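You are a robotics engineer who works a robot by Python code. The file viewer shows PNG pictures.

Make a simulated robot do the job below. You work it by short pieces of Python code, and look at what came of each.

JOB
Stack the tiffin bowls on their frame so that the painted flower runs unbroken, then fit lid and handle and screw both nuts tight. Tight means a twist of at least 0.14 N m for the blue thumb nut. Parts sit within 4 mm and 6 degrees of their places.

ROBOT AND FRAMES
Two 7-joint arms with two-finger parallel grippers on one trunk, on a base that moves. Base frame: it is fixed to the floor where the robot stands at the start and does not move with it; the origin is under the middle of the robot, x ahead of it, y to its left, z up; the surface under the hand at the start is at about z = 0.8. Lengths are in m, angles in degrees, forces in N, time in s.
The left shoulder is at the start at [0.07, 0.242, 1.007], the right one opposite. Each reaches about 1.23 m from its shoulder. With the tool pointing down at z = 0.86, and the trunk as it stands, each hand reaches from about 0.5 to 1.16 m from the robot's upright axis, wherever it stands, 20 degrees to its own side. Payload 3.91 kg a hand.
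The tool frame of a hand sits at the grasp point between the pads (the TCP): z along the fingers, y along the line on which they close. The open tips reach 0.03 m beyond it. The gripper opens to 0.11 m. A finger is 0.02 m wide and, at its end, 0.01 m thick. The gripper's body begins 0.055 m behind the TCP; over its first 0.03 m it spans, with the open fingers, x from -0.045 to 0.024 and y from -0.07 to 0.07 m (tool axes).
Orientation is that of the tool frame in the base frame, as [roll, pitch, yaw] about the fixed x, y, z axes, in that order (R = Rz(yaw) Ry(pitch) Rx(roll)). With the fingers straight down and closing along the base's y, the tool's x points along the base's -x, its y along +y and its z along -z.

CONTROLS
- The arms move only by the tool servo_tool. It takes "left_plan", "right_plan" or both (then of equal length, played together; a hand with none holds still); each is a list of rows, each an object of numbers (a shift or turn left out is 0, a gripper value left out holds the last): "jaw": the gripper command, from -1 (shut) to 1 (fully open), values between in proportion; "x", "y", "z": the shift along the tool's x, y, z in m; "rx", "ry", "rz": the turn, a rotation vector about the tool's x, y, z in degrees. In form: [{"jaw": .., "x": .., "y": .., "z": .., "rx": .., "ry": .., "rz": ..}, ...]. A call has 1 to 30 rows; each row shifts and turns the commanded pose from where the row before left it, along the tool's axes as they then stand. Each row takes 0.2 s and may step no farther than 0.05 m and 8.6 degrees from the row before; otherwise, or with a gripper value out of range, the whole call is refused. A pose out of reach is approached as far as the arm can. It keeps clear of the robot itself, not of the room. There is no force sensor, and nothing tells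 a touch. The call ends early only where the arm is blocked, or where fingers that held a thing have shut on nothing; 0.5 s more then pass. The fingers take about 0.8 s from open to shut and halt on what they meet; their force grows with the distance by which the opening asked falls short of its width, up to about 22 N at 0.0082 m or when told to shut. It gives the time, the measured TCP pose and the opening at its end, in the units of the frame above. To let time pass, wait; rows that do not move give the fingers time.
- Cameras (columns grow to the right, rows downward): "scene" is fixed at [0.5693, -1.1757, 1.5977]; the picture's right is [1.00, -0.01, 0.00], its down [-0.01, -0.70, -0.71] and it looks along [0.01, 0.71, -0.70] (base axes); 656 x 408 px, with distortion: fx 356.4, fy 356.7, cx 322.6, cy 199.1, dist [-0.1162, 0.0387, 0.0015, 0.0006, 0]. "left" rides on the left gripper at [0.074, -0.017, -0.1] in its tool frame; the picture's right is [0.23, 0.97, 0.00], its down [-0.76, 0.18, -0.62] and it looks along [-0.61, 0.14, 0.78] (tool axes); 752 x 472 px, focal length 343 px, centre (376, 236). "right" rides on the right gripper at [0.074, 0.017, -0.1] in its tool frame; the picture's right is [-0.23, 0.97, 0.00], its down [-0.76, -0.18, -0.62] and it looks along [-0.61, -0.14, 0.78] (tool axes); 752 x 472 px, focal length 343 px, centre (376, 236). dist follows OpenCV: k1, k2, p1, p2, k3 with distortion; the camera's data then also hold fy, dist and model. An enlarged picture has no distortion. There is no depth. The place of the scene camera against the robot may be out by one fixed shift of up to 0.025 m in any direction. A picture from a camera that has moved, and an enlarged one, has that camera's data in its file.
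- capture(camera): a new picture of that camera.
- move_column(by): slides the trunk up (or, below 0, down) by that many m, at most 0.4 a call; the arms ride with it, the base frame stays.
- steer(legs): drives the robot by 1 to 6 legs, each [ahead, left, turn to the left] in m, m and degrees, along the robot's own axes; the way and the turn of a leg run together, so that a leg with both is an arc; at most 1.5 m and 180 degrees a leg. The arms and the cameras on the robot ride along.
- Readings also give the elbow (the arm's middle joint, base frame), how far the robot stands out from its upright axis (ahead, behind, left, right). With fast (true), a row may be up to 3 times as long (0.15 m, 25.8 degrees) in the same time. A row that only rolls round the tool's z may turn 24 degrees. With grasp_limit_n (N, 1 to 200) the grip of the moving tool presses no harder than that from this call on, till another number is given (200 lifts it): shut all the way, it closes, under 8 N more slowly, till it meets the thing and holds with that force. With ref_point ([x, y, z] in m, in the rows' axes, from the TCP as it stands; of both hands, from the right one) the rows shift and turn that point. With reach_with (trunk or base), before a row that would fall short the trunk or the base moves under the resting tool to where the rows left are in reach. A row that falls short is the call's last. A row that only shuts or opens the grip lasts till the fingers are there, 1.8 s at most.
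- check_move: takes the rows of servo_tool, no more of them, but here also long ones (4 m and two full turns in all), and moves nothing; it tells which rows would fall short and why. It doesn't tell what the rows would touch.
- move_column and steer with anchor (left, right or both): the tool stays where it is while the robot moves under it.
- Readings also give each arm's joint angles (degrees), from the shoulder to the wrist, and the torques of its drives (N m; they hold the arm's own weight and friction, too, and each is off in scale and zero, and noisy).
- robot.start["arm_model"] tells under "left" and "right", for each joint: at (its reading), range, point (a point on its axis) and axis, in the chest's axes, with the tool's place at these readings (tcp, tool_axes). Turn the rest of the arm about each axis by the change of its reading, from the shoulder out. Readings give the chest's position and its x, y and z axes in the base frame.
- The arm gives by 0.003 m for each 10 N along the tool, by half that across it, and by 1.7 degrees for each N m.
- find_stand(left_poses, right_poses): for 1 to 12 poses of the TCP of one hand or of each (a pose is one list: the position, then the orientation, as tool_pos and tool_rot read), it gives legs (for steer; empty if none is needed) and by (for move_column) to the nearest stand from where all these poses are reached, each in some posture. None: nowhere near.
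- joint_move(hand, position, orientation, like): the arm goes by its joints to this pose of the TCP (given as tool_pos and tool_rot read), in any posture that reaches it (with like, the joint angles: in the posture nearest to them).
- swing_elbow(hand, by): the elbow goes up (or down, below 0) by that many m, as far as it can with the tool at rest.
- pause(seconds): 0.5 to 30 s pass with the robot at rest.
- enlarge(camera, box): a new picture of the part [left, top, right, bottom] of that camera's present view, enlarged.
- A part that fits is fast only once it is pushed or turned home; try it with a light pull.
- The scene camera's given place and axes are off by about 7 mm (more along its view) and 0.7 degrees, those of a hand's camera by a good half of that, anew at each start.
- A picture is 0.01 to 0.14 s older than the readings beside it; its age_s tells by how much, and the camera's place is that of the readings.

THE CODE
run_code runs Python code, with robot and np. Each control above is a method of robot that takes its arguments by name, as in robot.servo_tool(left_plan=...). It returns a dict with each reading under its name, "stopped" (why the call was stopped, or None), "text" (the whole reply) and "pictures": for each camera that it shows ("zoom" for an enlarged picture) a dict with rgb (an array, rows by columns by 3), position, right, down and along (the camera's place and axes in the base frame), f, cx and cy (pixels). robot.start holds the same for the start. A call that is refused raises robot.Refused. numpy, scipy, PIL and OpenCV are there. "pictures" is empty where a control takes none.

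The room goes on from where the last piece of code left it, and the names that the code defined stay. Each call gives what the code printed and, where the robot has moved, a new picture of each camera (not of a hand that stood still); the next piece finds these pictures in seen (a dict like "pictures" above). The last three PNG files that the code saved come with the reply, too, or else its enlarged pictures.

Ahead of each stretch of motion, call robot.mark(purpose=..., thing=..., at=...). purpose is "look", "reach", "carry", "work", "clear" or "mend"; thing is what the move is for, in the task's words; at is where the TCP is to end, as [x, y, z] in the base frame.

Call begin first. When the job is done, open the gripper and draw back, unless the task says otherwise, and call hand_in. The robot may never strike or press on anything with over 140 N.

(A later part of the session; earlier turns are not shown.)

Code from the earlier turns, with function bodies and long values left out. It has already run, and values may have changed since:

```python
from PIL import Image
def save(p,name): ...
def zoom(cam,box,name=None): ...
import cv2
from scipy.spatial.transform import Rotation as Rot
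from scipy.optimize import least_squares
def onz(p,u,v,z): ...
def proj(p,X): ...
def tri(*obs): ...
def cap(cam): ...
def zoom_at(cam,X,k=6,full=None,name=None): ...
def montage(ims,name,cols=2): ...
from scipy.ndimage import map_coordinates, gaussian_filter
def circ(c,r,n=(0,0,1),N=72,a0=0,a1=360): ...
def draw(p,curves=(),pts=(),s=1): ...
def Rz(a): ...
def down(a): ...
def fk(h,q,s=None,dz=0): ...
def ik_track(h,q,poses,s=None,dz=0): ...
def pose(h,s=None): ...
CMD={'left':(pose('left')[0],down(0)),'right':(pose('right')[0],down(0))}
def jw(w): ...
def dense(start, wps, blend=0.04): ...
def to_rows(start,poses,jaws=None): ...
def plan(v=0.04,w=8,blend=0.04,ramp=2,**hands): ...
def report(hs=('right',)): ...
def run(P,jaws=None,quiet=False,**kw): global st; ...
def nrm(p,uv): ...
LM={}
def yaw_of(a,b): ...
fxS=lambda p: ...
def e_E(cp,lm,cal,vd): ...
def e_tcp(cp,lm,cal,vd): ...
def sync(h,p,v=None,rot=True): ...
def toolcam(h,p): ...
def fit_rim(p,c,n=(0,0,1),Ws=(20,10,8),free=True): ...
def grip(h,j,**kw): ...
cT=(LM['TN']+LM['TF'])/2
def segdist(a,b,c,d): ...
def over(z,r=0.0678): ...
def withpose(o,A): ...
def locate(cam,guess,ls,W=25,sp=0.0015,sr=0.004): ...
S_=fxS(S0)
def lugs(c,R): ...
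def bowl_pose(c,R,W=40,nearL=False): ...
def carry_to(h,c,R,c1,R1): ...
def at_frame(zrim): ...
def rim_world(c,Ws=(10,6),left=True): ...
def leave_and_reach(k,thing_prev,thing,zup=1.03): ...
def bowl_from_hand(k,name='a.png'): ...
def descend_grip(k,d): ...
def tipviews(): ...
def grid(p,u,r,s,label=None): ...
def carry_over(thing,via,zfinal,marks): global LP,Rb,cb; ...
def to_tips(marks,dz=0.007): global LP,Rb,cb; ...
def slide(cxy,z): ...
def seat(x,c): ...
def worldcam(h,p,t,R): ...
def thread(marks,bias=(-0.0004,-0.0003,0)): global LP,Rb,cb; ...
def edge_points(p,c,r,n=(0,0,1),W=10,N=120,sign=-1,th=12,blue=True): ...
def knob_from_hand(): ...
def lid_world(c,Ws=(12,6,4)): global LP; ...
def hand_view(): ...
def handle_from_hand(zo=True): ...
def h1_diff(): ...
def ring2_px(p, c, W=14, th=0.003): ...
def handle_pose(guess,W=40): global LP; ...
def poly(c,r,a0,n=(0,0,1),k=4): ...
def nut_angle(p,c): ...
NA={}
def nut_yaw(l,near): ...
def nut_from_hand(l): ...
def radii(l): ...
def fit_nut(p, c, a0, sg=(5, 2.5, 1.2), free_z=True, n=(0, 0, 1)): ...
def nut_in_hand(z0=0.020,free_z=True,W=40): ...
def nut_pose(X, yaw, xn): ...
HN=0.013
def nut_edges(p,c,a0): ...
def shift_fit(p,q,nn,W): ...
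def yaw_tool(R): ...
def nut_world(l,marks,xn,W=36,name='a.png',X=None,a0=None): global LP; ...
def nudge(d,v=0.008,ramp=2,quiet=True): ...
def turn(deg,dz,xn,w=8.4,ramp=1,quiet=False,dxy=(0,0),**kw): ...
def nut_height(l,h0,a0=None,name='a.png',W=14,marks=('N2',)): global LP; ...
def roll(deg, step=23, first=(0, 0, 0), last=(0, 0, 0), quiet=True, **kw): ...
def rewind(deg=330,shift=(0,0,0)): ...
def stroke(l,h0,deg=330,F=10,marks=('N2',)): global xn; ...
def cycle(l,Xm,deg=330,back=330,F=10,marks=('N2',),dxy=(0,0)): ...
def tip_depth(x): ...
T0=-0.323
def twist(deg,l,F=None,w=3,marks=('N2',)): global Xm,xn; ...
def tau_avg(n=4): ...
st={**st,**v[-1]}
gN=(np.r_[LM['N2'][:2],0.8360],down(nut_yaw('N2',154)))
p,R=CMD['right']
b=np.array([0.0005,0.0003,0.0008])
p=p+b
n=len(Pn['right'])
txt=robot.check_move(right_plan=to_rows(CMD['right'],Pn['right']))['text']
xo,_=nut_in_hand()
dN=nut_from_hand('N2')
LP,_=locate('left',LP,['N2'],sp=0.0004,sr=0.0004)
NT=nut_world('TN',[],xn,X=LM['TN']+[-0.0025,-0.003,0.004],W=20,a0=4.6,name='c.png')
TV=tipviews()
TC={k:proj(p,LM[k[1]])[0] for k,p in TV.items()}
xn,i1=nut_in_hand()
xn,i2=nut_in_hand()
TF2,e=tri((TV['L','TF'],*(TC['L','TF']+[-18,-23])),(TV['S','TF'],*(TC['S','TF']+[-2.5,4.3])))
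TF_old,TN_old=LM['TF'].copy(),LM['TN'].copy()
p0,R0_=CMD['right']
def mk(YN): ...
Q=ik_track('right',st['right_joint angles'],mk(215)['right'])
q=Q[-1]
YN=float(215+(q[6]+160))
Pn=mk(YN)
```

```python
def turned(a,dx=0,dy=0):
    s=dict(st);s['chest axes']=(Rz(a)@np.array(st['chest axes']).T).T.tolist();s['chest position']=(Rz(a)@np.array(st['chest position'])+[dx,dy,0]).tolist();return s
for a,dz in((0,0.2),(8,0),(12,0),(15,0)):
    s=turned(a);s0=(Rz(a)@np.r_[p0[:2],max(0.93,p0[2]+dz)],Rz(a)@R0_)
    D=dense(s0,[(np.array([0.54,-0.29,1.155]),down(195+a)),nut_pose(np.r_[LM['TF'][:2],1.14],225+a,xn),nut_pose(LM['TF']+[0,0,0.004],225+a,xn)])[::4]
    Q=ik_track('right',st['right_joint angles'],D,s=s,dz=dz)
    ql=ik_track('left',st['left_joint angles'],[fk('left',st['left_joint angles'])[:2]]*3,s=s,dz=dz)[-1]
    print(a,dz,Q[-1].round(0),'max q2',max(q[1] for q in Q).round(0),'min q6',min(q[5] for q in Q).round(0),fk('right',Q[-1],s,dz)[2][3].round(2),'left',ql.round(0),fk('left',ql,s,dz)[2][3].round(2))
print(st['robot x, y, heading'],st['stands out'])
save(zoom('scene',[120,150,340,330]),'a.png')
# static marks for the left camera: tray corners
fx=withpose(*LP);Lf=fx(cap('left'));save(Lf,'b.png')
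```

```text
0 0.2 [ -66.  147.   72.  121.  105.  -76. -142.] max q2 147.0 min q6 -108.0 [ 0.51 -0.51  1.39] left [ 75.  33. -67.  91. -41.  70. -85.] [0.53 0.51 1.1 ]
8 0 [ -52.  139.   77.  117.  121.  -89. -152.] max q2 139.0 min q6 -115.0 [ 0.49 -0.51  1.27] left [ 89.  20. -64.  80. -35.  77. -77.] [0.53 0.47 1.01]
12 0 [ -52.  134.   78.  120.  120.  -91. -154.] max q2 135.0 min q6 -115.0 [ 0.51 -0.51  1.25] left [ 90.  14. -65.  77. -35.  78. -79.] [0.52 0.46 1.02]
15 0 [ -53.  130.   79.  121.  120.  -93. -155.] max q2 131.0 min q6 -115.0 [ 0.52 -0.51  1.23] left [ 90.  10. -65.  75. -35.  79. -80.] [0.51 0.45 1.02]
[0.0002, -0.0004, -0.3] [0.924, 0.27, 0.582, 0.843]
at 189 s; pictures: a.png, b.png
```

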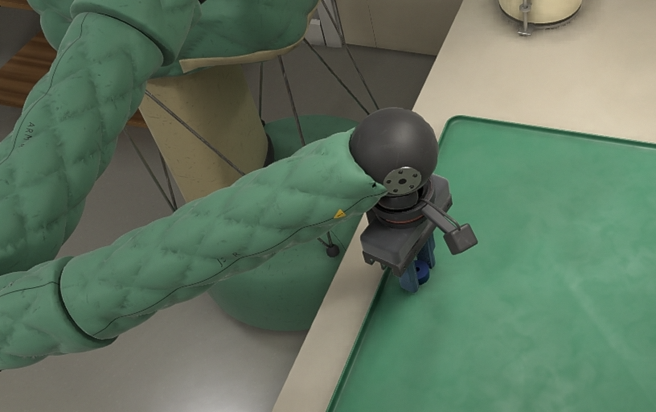

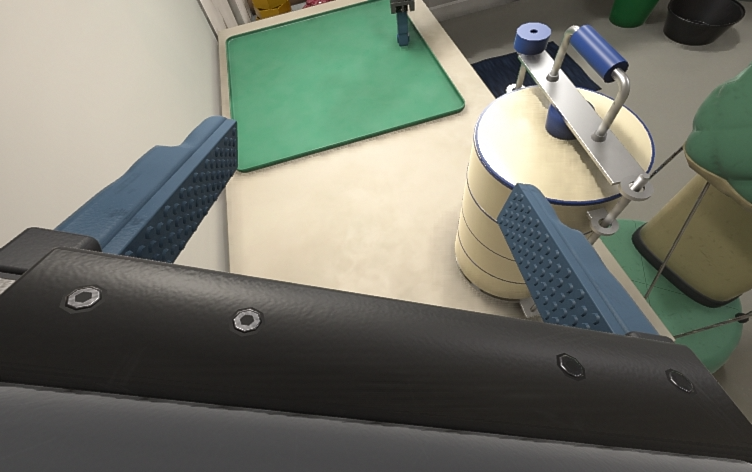

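```python
TPL={}
def gray(p): 
    g=cv2.cvtColor(p['rgb'],cv2.COLOR_RGB2GRAY).astype(np.float32);return cv2.GaussianBlur(g,(0,0),1.2)-cv2.GaussianBlur(g,(0,0),8)
def keep(name,X,r=45):
    z=withpose(*LP)(zoom_at('left',X,6,Lf));u=proj(z,X)[0];TPL[name]=(np.array(X),cv2.getRectSubPix(gray(z),(2*r+1,2*r+1),tuple(map(float,u))),r)
for nme,uv,z in(('t1',(231,38),0.81),('t2',(462,105),0.808),('t3',(247,168),0.806),('mat',(599,89),0.0)): keep(nme,onz(Lf,*uv,z),40 if nme=='t3' else 55)
keep('nut',NT,110);keep('tip',LM['TF'],32)
def locate_t(names,guess,sp=0.003,sr=0.005,W=70):
    fx=withpose(*guess);full=fx(cap('left'));ob=[]
    for nme in names:
        X,T,r=TPL[nme];z=fx(zoom_at('left',X,6,full));u0=np.round(proj(z,X)[0]);G=cv2.getRectSubPix(gray(z),(2*(r+W)+1,)*2,tuple(map(float,u0)))
        M=cv2.matchTemplate(G,T,cv2.TM_CCOEFF_NORMED);M4=cv2.resize(M,None,fx=4,fy=4,interpolation=cv2.INTER_CUBIC);j,i=np.unravel_index(M4.argmax(),M4.shape)
        if M.max()>0.5: ob.append((nme,X,nrm(z,u0+(np.array([i,j])-1.5)/4-W),round(float(M.max()),2)))
    def ps(x): return guess[0]+x[:3],Rot.from_rotvec(x[3:]).as_matrix()@guess[1]
    def F(x):
        o,A=ps(x);r=[]
        for _,X,n,_s in ob: Y=A.T@(X-o);r.append((Y[:2]/Y[2]-n)/0.0004)
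        return np.concatenate(r+[x[:3]/sp,x[3:]/sr])
    f=least_squares(F,np.zeros(6),x_scale=0.001,loss='soft_l1',f_scale=2);print('left cam shift',(f.x[:3]*1e3).round(1),np.degrees(f.x[3:]).round(2),[(o[0],o[3]) for o in ob],abs(f.fun[:-6]).reshape(-1,2).max(1).round(1))
    return ps(f.x)
_=locate_t(list(TPL),LP)
Pn=plan(v=0.04,w=7.5,blend=0.04,right=[(np.r_[p0[:2],0.89],R0_),(np.array([0.455,-0.48,1.09]),down(190))])
txt=robot.check_move(right_plan=to_rows(CMD['right'],Pn['right']))['text'];print(len(Pn['right']),txt)
assert txt.startswith('every')
robot.mark(purpose='carry',thing='second blue thumb nut',at=nut_pose(LM['TF']+[0,0,0.008],230,xn)[0].tolist())
run(Pn)
b0=st['robot x, y, heading'];l0=pose('left')
r=robot.steer(legs=[[0,0,12]],anchor='left');st={**st,**r};print(r['text'])
b1=st['robot x, y, heading'];dR=Rz(b1[2]-b0[2]);CMD['right']=(dR@(CMD['right'][0]-np.r_[b0[:2],0])+np.r_[b1[:2],0],dR@CMD['right'][1]);report()
print('left moved',(pose('left')[0]-l0[0])*1e3)
LP=locate_t(list(TPL),LP)
```

```text
left cam shift [-0.1  0.  -0.1] [-0.01  0.    0.01] [('t1', 1.0), ('t2', 1.0), ('t3', 1.0), ('mat', 1.0), ('nut', 1.0), ('tip', 1.0)] [0.2 0.2 0.2 0.1 0.3 0.2]
10 every row is in reach
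right pos [ 0.456  -0.4817  1.0896] err mm [ 1.  -1.7 -0.4] rot err [-0.03  0.2   0.1 ] w 0.0262 
   q [-37.1, 93.6, 72.9, 128.0, 115.8, -115.3, -143.1] tau [22.1, 28.11, 15.6, -5.61, -0.21, 0.39, -0.2] elbow [0.1198, -0.78, 1.0575]
t 191.9 stopped None chest [0.0076, -0.0018, 1.0062]
t: 194.3
left_tool_pos: [0.7768, -0.0244, 1.1466]
left_tool_rot: [-136.4, -62.0, -161.9]
left_width: 0.1097
left_joint angles: [89.2, 14.6, -64.5, 77.8, -35.8, 77.3, -78.4]
left_joint torques: [51.84, -4.59, 8.23, 1.94, 1.61, -0.42, -0.76]
left_elbow: [0.5153, 0.4656, 1.0147]
right_tool_pos: [0.5466, -0.376, 1.0883]
right_tool_rot: [179.9, 0.2, 22.1]
right_width: 0.0262
right_joint angles: [-37.2, 93.6, 72.9, 128.2, 115.7, -115.2, -142.9]
right_joint torques: [21.45, 27.78, 16.63, -5.52, -0.28, 0.49, -0.19]
right_elbow: [0.281, -0.7396, 1.0571]
trunk travel left (down, up): [-0.454, 0.486]
robot x, y, heading: [0.0012, -0.0026, 11.9]
stands out: [0.933, 0.27, 0.438, 0.869]
chest position: [0.0091, -0.002, 1.0084]
chest axes: [[0.9779, 0.2089, -0.0082], [-0.2088, 0.9779, 0.0042], [0.0089, -0.0024, 1.0]]
right pos [ 0.5466 -0.376   1.0883] err mm [-0.5 -0.7 -1.7] rot err [-0.17  0.15 -0.1 ] w 0.0262 
   q [-37.2, 93.6, 72.9, 128.2, 115.7, -115.2, -142.9] tau [21.45, 27.78, 16.63, -5.52, -0.28, 0.49, -0.19] elbow [0.281, -0.7396, 1.0571]
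t 194.3 stopped None chest [0.0091, -0.002, 1.0084]
left moved [ 1.2  1.4 -1.2]
left cam shift [0.7 0.9 0.6] [-0.19 -0.19  0.2 ] [('t1', 0.99), ('t2', 0.94), ('t3', 0.99), ('mat', 0.88), ('nut', 0.96), ('tip', 0.6)] [6.5 2.9 1.4 4.2 2.  0.9]
at 194 s; pictures: scene, right, 748_zoom.png, 749_zoom.png, 750_zoom.png
```

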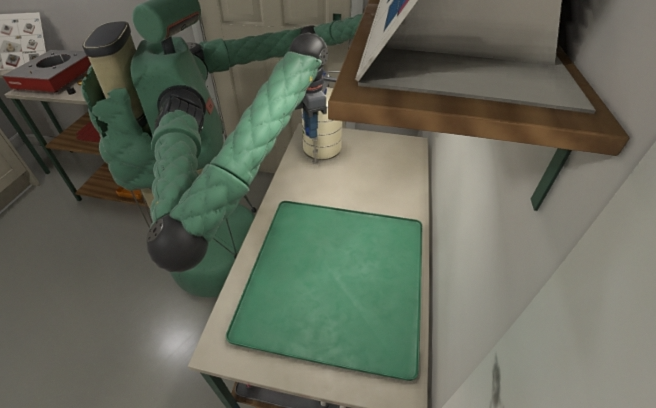

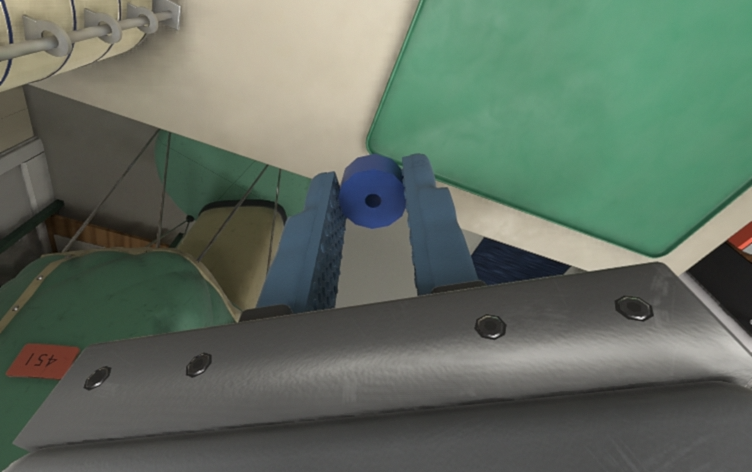

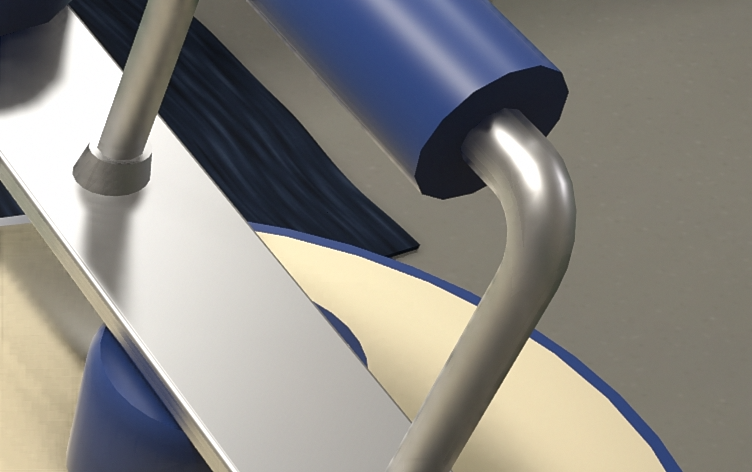

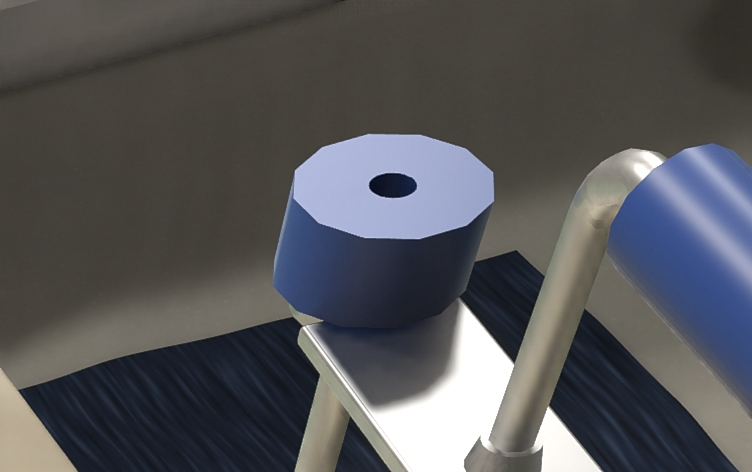

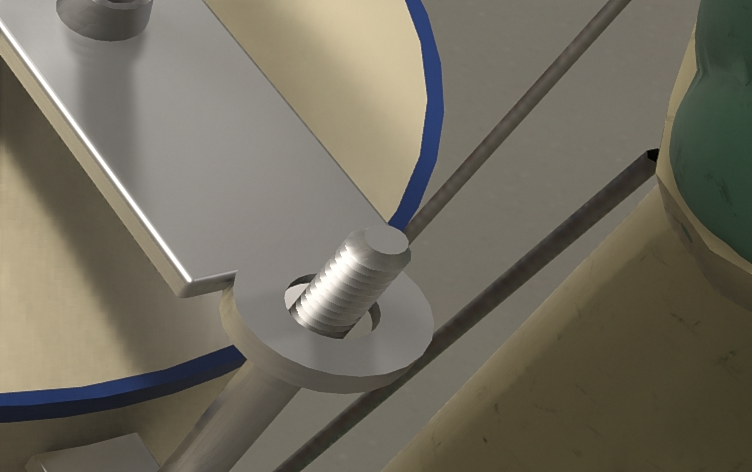

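```python
def mk(YN): return plan(v=0.034,w=7.5,blend=0.03,ramp=3,right=[(np.array([0.56,-0.26,1.158]),down(YN-20)),nut_pose(np.r_[LM['TF'][:2],1.14],YN,xn),nut_pose(LM['TF']+[0,0,HN+0.02],YN,xn)])
q=ik_track('right',st['right_joint angles'],mk(225)['right'])[-1];print(q.round(0))
YN=float(225+(q[6]+160));Pn=mk(YN);print(YN,[a[0].round(3) for a in Pn['right'][-7:]])
txt=robot.check_move(right_plan=to_rows(CMD['right'],Pn['right']))['text'];print(len(Pn['right']),txt)
assert txt.startswith('every')
run(Pn)
LP=locate_t(['t1','t2','t3','nut','tip'],LP)
xn2,i0=nut_in_hand()
Xm=nut_world('TF',[],xn,W=44)
TV=tipviews();TC={k:proj(p,LM[k[1]])[0] for k,p in TV.items()}
montage([grid(TV[k],TC[k],60,4,''.join(k)) for k in TV if k[1]=='TF'],'b.png',2)
```

```text
[ -48.  135.   76.  118.  123.  -91. -143.]
241.5948483155444 [array([ 0.583, -0.125,  1.159]), array([ 0.588, -0.094,  1.159]), array([ 0.593, -0.062,  1.159]), array([ 0.599, -0.032,  1.157]), array([ 0.601, -0.02 ,  1.138]), array([ 0.601, -0.02 ,  1.122]), array([ 0.601, -0.02 ,  1.114])]
16 every row is in reach
right pos [ 0.6023 -0.0194  1.1114] err mm [ 1.7  0.2 -2.6] rot err [-0.09  0.05 -0.29] w 0.0262 
   q [-47.9, 134.7, 76.6, 118.9, 123.1, -91.6, -158.7] tau [48.84, 10.01, 18.12, -7.52, -0.3, 0.47, -0.32] elbow [0.4978, -0.5109, 1.2718]
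t 197.8 stopped None chest [0.0104, -0.0001, 1.0096]
left cam shift [-1.7  0.5 -1.3] [-0.12  0.02  0.2 ] [('t1', 0.99), ('t2', 0.98), ('t3', 0.99), ('nut', 0.96), ('tip', 0.61)] [0.3 0.2 0.5 0.7 0.4]
nut in hand mm [-1.39 -0.31 19.81] angle 15.5
nut top - tip mm [ 2.5  0.6 32.9] [0.0001, 0.0001] commanded [ 0.  0. 33.]
at 198 s; pictures: scene, right, a.png, b.png
```

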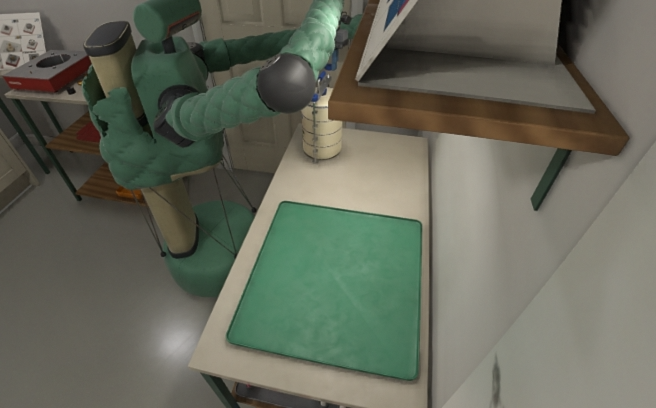

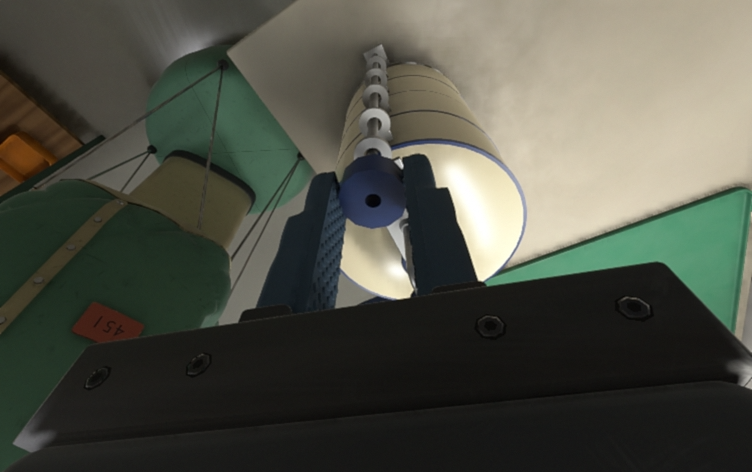

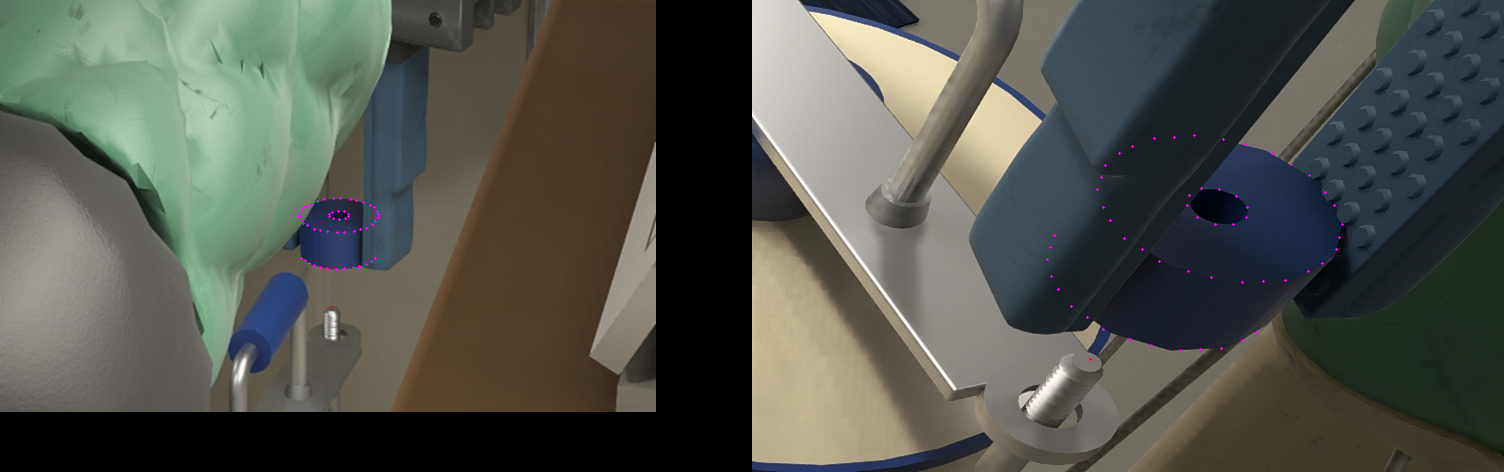

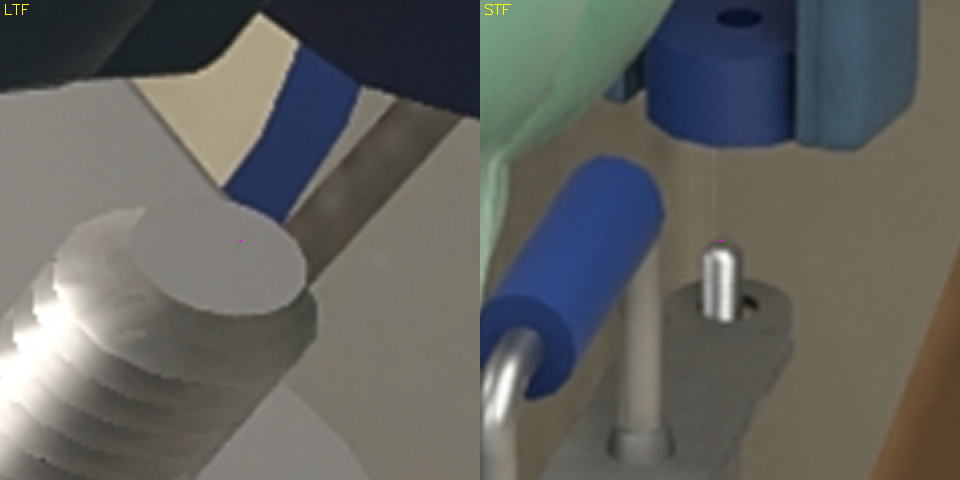

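```python
TF3,e=tri((TV['L','TF'],*(TC['L','TF']+[-5.3,4])),(TV['S','TF'],*(TC['S','TF']+[0.2,1.3])));print((TF3-LM['TF'])*1e3,e);LM['TF']=TF3
e=Xm-LM['TF'];nudge([-0.55*e[0],-0.55*e[1],HN+0.004-e[2]],v=0.006)
def reloc():
    global LP
    LP=locate_t(['t1','t2','t3'],LP,sp=0.0002,sr=0.0005,W=25)
reloc();Xm=nut_world('TF',[],xn,X=LM['TF']+[0,0,HN+0.004]);report()
```

```text
[ 0.1002 -0.1307 -0.7099] [0.0, 0.0]
left cam shift [ 0.1  0.1 -0. ] [ 0.   -0.01  0.01] [('t1', 0.99), ('t2', 0.99), ('t3', 0.99)] [0.5 0.1 0.9]
nut top - tip mm [ 0.6 -0.4 15.6] [0.0, 0.0] commanded [-1.4 -0.3 17.1]
right pos [ 0.6015 -0.0204  1.0937] err mm [ 2.2 -0.4 -3.7] rot err [-0.04  0.14 -0.29] w 0.0262 
   q [-49.2, 134.3, 76.5, 120.2, 121.8, -90.7, -158.0] tau [49.05, 11.02, 18.47, -8.67, -0.29, 0.29, -0.27] elbow [0.501, -0.5118, 1.2641]
t 199.1 stopped None chest [0.0103, -0.0003, 1.0093]
at 199 s; pictures: scene, right, a.png
```

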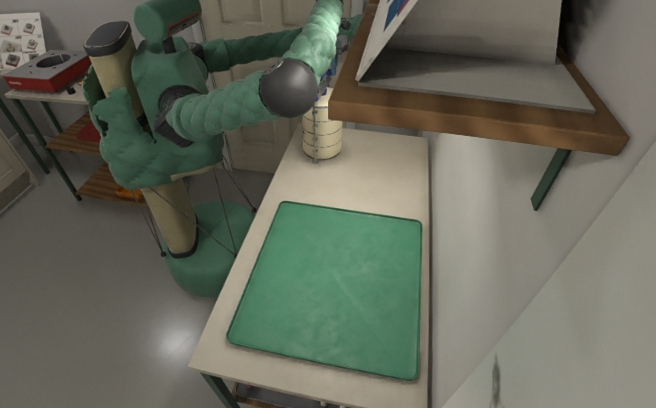

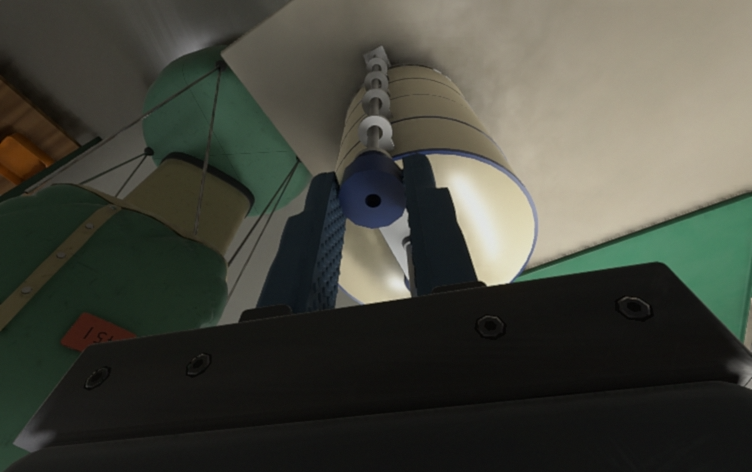

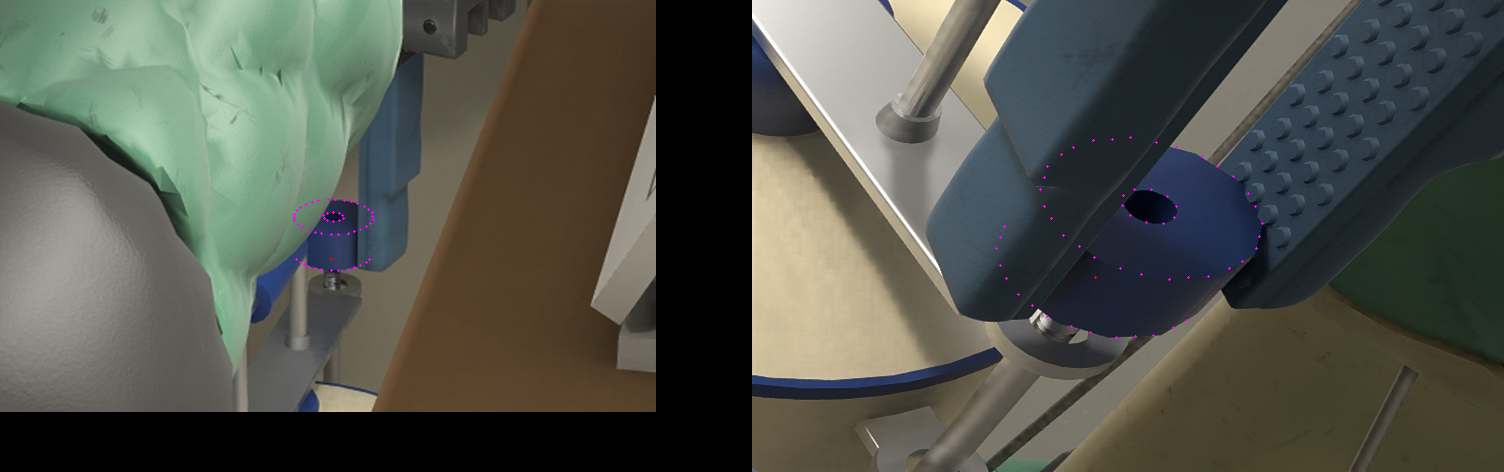

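```python
p,R=CMD['right'];d=np.array([-0.0003,0.0002,0])
run({'right':[(p+d+[0,0,-0.0095*f],R) for f in(0.1,0.3,0.55,0.8,1.0)]})
reloc();Xm=nut_world('TF',[],xn,X=LM['TF']+[0,0,0.008],W=24);_,im=nut_in_hand()
```

```text
right pos [ 0.5998 -0.0209  1.0878] err mm [ 0.8 -1.1 -0.1] rot err [-0.13  0.18 -0.4 ] w 0.0262 
   q [-49.5, 134.2, 76.1, 120.7, 121.4, -90.0, -157.8] tau [45.34, 11.4, 15.97, -5.35, 0.06, 0.51, -0.2] elbow [0.5003, -0.5159, 1.2644]
t 200.3 stopped None chest [0.0102, -0.0002, 1.0094]
left cam shift [-0.   0.1  0. ] [-0.01  0.01 -0.01] [('t1', 0.99), ('t2', 0.99), ('t3', 0.99)] [0.8 0.2 0.8]
nut top - tip mm [0.3 0.1 8.2] [0.0001, 0.0001] commanded [-1.7 -0.1  7.6]
nut in hand mm [-1.38 -0.31 19.8 ] angle 15.5
at 200 s; pictures: scene, right, a.png
```

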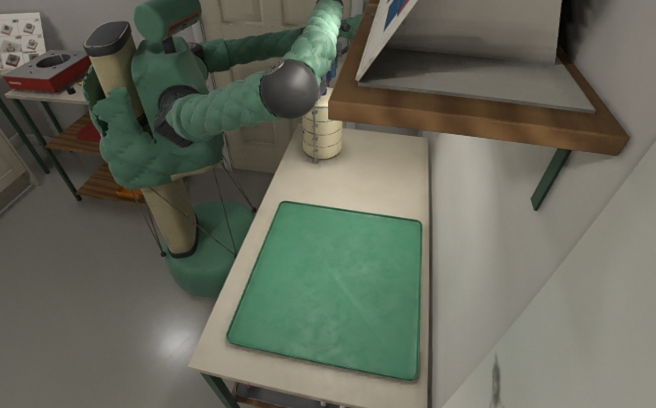

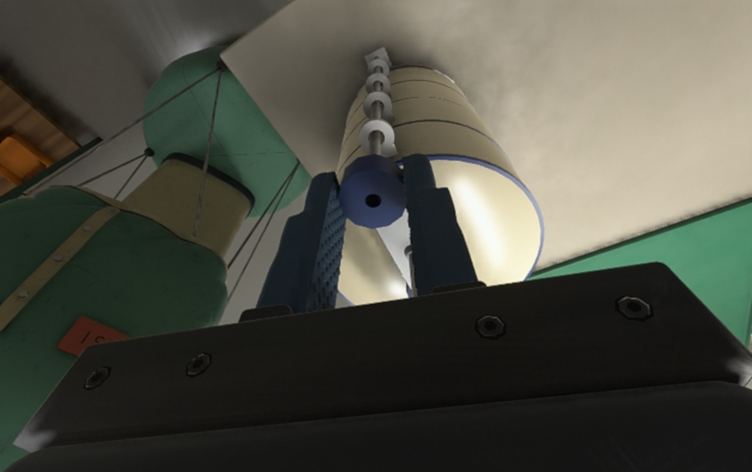

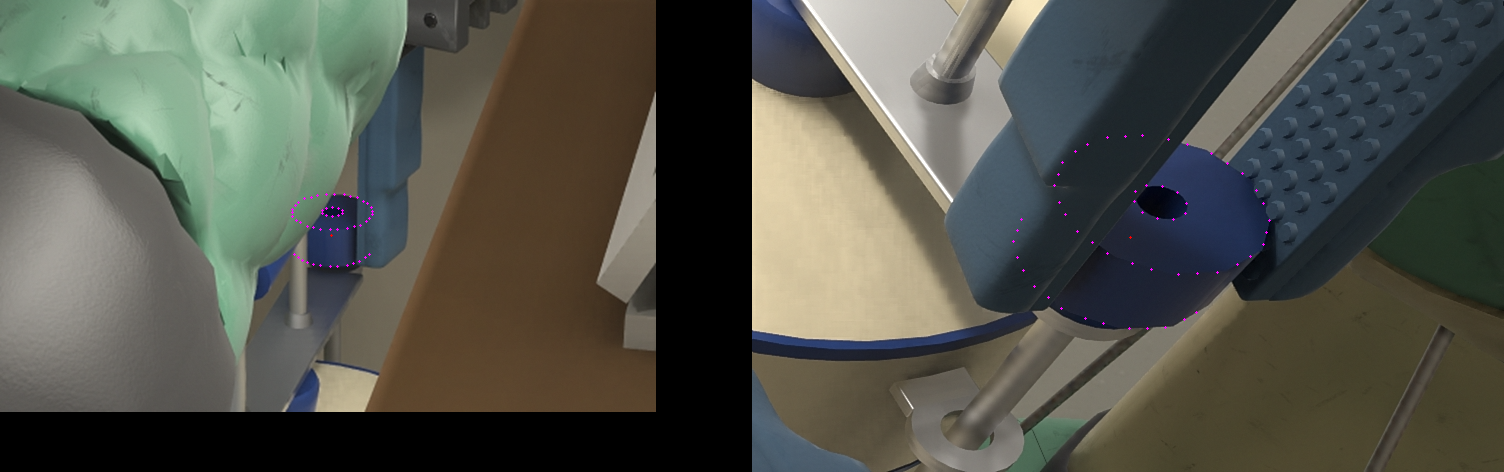

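```python
txt=robot.check_move(right_plan=[{'rz':15}]*22)['text'];print(txt)
assert txt.startswith('every')
robot.mark(purpose='work',thing='second blue thumb nut',at=(CMD['right'][0]-[0,0,0.004]).tolist())
ax=np.array([-0.0011,-0.0001,0.0198])
turn(330,-0.0006,ax)
reloc();xn,im=nut_in_hand();Xm=nut_world('TF',[],xn,X=LM['TF']+[0,0,0.0072],W=24)
def bore_depth(x,g):
    pt=toolcam('right',cap('right'));z=toolcam('right',zoom_at('right',x[:3],12,pt))
    im=draw(z,[circ(x[:3],0.0035,N=24),circ(x[:3]+[0,0,g],0.002,N=24)]);im=(255*(im/255.)**0.6).astype(np.uint8);return im[60:400,200:560]
Image.fromarray(bore_depth(xn,0.0071)).save('b.png')
```

```text
every row is in reach
right pos [ 0.5995 -0.0192  1.0864] err mm [ 1.1  0.4 -0.9] rot err [ 0.3   0.11 -0.19] w 0.0262 
   q [-30.5, 140.7, 53.0, 120.8, 130.8, -76.3, 162.2] tau [42.17, 10.71, 13.41, -9.45, -0.46, -0.34, -0.35] elbow [0.4209, -0.4855, 1.3747]
t 209.3 stopped None chest [0.0097, 0.0002, 1.0074]
left cam shift [0.  0.1 0. ] [-0.01  0.    0.01] [('t1', 0.99), ('t2', 0.98), ('t3', 1.0)] [0.6 0.7 1. ]
nut in hand mm [-1.23 -0.27 19.51] angle 15.2
nut top - tip mm [-0.6  0.7  7.9] [0.0001, 0.0001] commanded [-1.6 -0.1  7.3]
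at 209 s; pictures: scene, right, a.png, b.png
```

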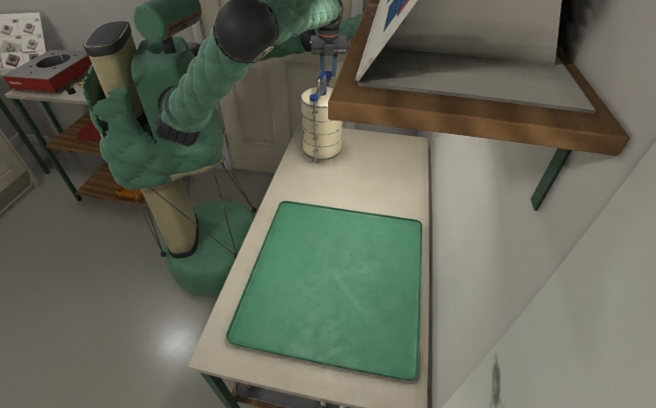

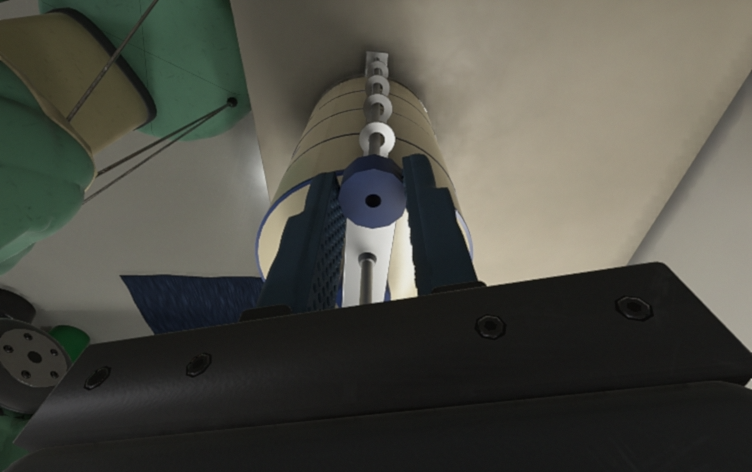

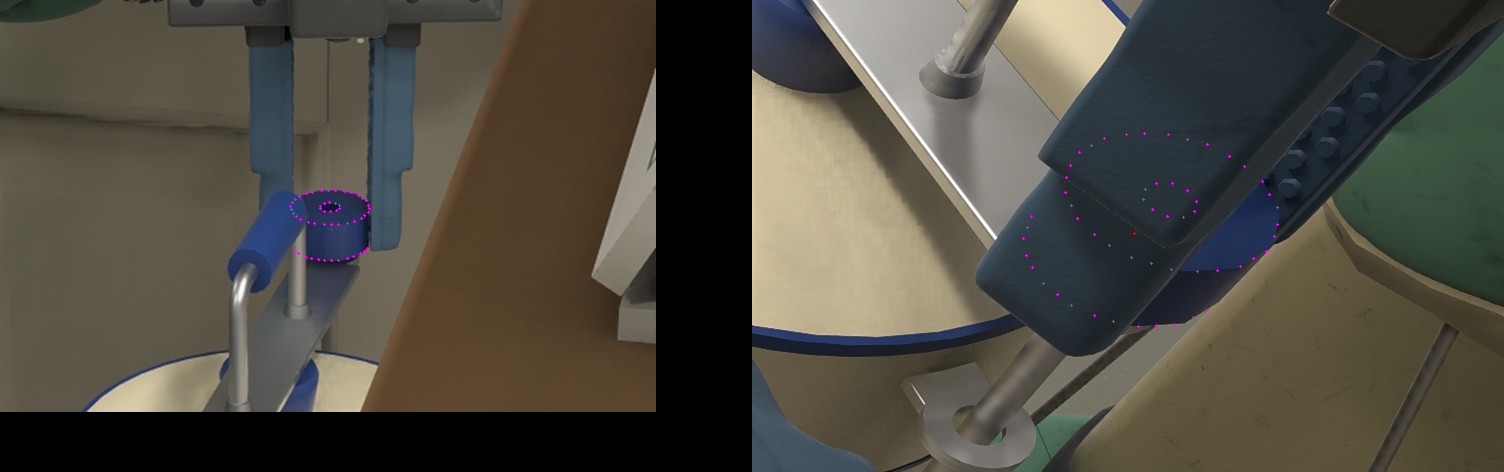

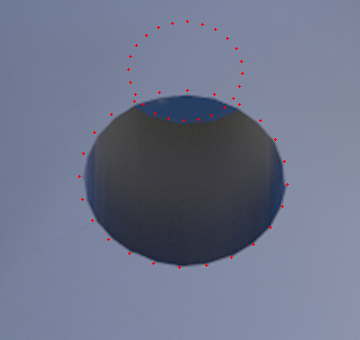

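```python
def bore(x,g0):
    pt=toolcam('right',cap('right'));z=toolcam('right',zoom_at('right',x[:3],12,pt))
    g=cv2.GaussianBlur(z['rgb'].astype(np.float32),(0,0),1.5);gy,gx=np.gradient(g,axis=(0,1));G=np.sqrt((gx**2+gy**2).sum(2));best=[]
    for d in np.arange(g0-0.0012,g0+0.0012,0.00005):
        q=proj(z,circ(x[:3]+[0,0,d],0.002,N=16,a0=193-50,a1=193+56));best.append((float(np.sqrt(map_coordinates(G,q[:,::-1].T,order=1)).mean()),d))
    d=max(best)[1];print('tip depth mm',round(d*1e3,2))
    im=draw(z,[circ(x[:3]+[0,0,d],0.002,N=24)]);return d,(255*(im/255.)**0.6).astype(np.uint8)[60:400,200:560]
def cycle2(g,deg=330,back=330,F=10,shift=(0,0,0)):
    global xn
    xo,_=rewind(back,np.array(shift)+[0,0,0.6*(0.0205-xn[2])])
    g1,i1=bore(xo,g)
    if np.linalg.norm(xo[:2]-[-0.0005,0])>0.0022 or not 0.0186<xo[2]<0.023:
        nudge(CMD['right'][1]@np.r_[0.5*xo[:2],0.7*(xo[2]-0.0204)],ramp=0)
    grip('right',-1,quiet=True,grasp_limit_n=F)
    dz=-0.001*deg/360
    roll(deg,step=18,first=(0,0,dz/2),last=(0,0,dz/2),quiet=False)
    xn,im=nut_in_hand();g2,i2=bore(xn,g1+dz);montage([i1,i2],'b.png')
    fx=withpose(*LP);montage([draw(fxS(zoom_at('scene',cT,8,S_)),[[LM['TF'],NT]]),draw(fx(zoom('left',[460,0,752,250])),[[LM['TF'],NT]])],'a.png')
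    return g2
g=cycle2(0.007,shift=CMD['right'][1]@np.r_[ax[:2],0])
```

```text
nut in hand mm [ 1.41 -0.05 20.81] angle 14.5
[-53.1, 133.6, 80.5, 120.9, 120.1, -92.6, -156.5] None
tip depth mm 6.8
right pos [ 0.5984 -0.02    1.0852] err mm [ 0.   0.7 -1.8] rot err [ 0.09  0.4  -0.39] w 0.0269 
   q [-27.9, 142.3, 49.7, 120.8, 132.6, -74.4, 160.5] tau [41.28, 9.94, 13.74, -9.54, -0.32, -0.43, -0.31] elbow [0.4086, -0.4755, 1.3895]
t 219.4 stopped None chest [0.0106, 0.0008, 1.0078]
nut in hand mm [ 1.14 -0.25 20.  ] angle 14.4
tip depth mm 5.88
at 219 s; pictures: scene, b.png, a.png
```

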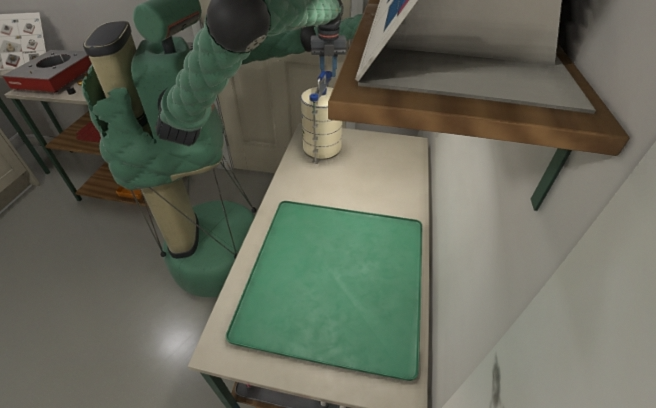

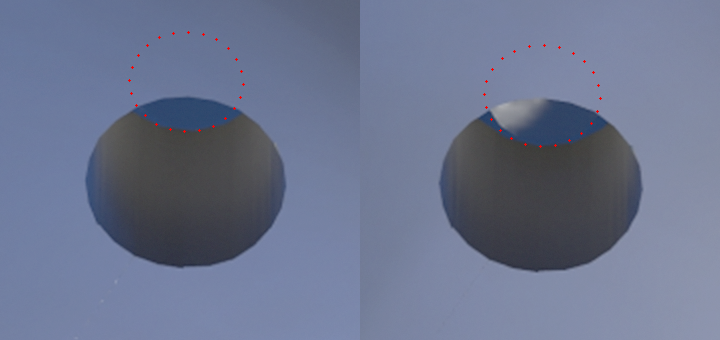

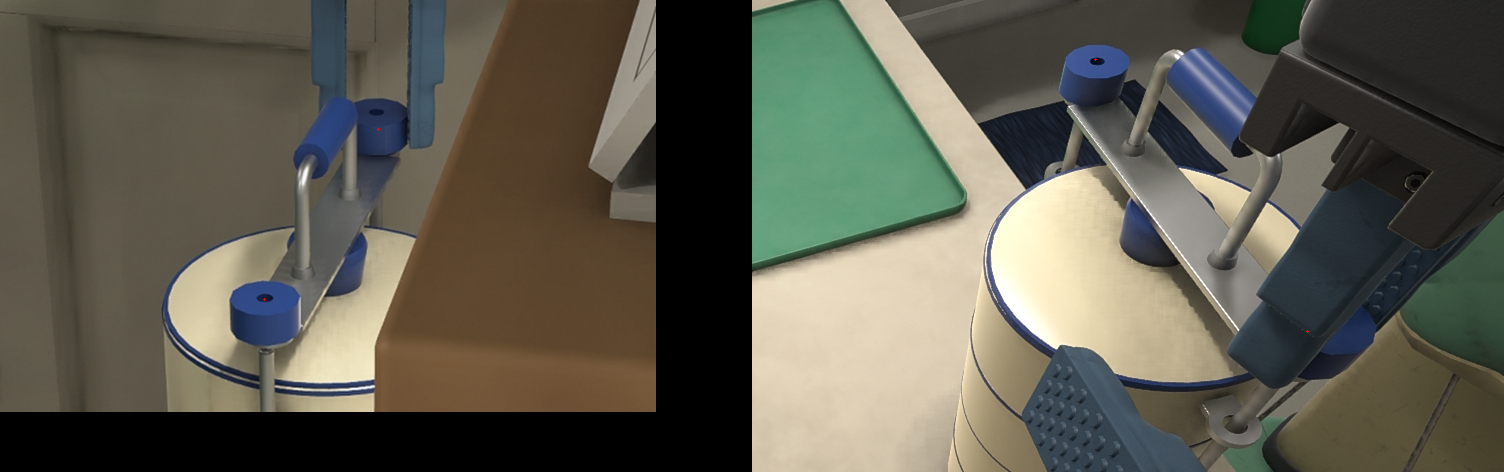

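```python
g=cycle2(g,shift=(0.0002,0.0008,0))
if abs(xn[3]-15)<2.5 and not st['stopped']:
    g=cycle2(g,shift=CMD['right'][1]@[0.4*(xn[0]+0.0003),0,0])
```

```text
nut in hand mm [ 1.13 -0.58 20.23] angle 14.5
[-54.7, 133.5, 82.3, 120.9, 119.5, -93.5, -156.0] None
tip depth mm 5.88
right pos [ 0.6012 -0.0199  1.0858] err mm [ 2.6  0.  -0.6] rot err [-0.    0.1   0.41] w 0.0267 
   q [-30.2, 141.2, 52.3, 120.8, 130.8, -75.9, 161.5] tau [43.99, 9.71, 14.18, -10.85, -0.56, -0.24, -0.32] elbow [0.4205, -0.4839, 1.3803]
t 229.2 stopped None chest [0.0091, 0.0005, 1.0092]
nut in hand mm [ 0.78 -0.24 19.56] angle 14.2
tip depth mm 5.22
nut in hand mm [ 1.3  -0.24 19.4 ] angle 14.3
[-53.1, 133.7, 80.2, 120.8, 120.1, -92.4, -156.7] None
tip depth mm 5.02
right pos [ 0.5996 -0.0178  1.0843] err mm [ 1.1  1.7 -1.7] rot err [-0.01  0.2  -0.09] w 0.0269 
   q [-29.0, 142.0, 50.8, 120.9, 131.9, -74.8, 161.0] tau [42.71, 10.98, 16.1, -12.24, -0.46, 0.28, -0.29] elbow [0.4153, -0.4766, 1.3841]
t 239.5 stopped None chest [0.0103, 0.0002, 1.007]
nut in hand mm [ 0.76 -0.28 19.04] angle 14.3
tip depth mm 4.3
at 240 s; pictures: scene, right, b.png, a.png
```

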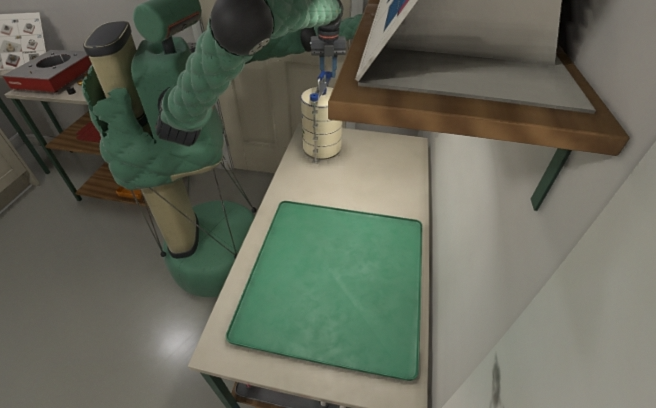

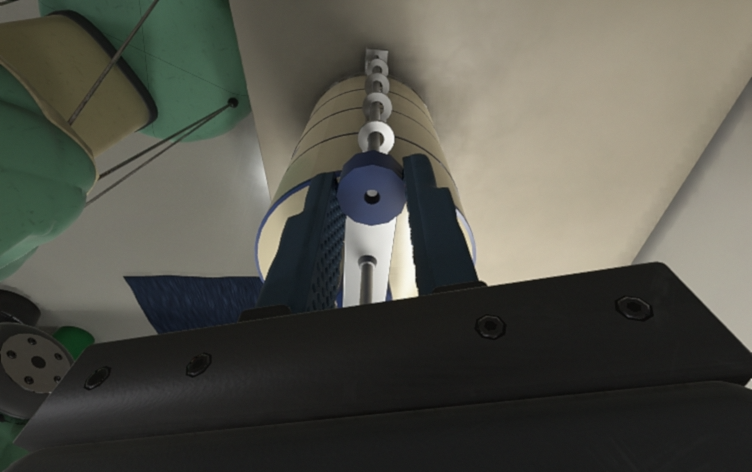

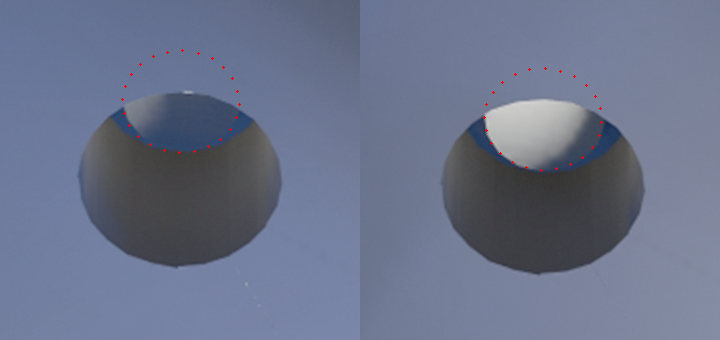

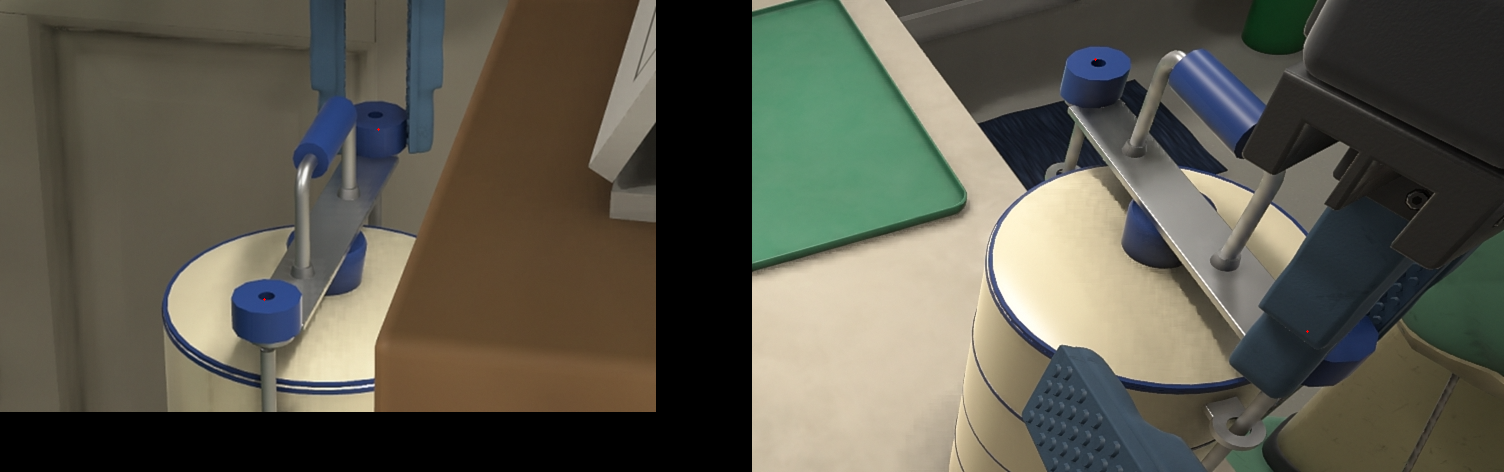

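```python
g=cycle2(g,deg=165,back=240,shift=(0,0.0003,0.0005))
print('nut world angle',(yaw_tool(pose('right')[1])-xn[3])%30)
```

```text
nut in hand mm [-1.14 -1.78 20.87] angle 14.6
[-51.8, 133.9, 78.6, 120.9, 120.6, -91.3, -67.4] None
tip depth mm 4.25
right pos [ 0.6001 -0.0191  1.0853] err mm [ 1.6  0.1 -1.7] rot err [ 0.32  0.03 -0.1 ] w 0.0269 
   q [-33.1, 139.5, 56.1, 120.8, 129.0, -78.1, 88.8] tau [43.39, 10.59, 15.28, -8.84, -0.17, -0.32, -0.19] elbow [0.4344, -0.4889, 1.3567]
t 247.1 stopped None chest [0.0109, 0.0008, 1.0075]
nut in hand mm [-4.7   1.26 21.11] angle 20.0
tip depth mm 4.24
nut world angle 26.54186279740138
at 247 s; pictures: scene, right, b.png, a.png
```

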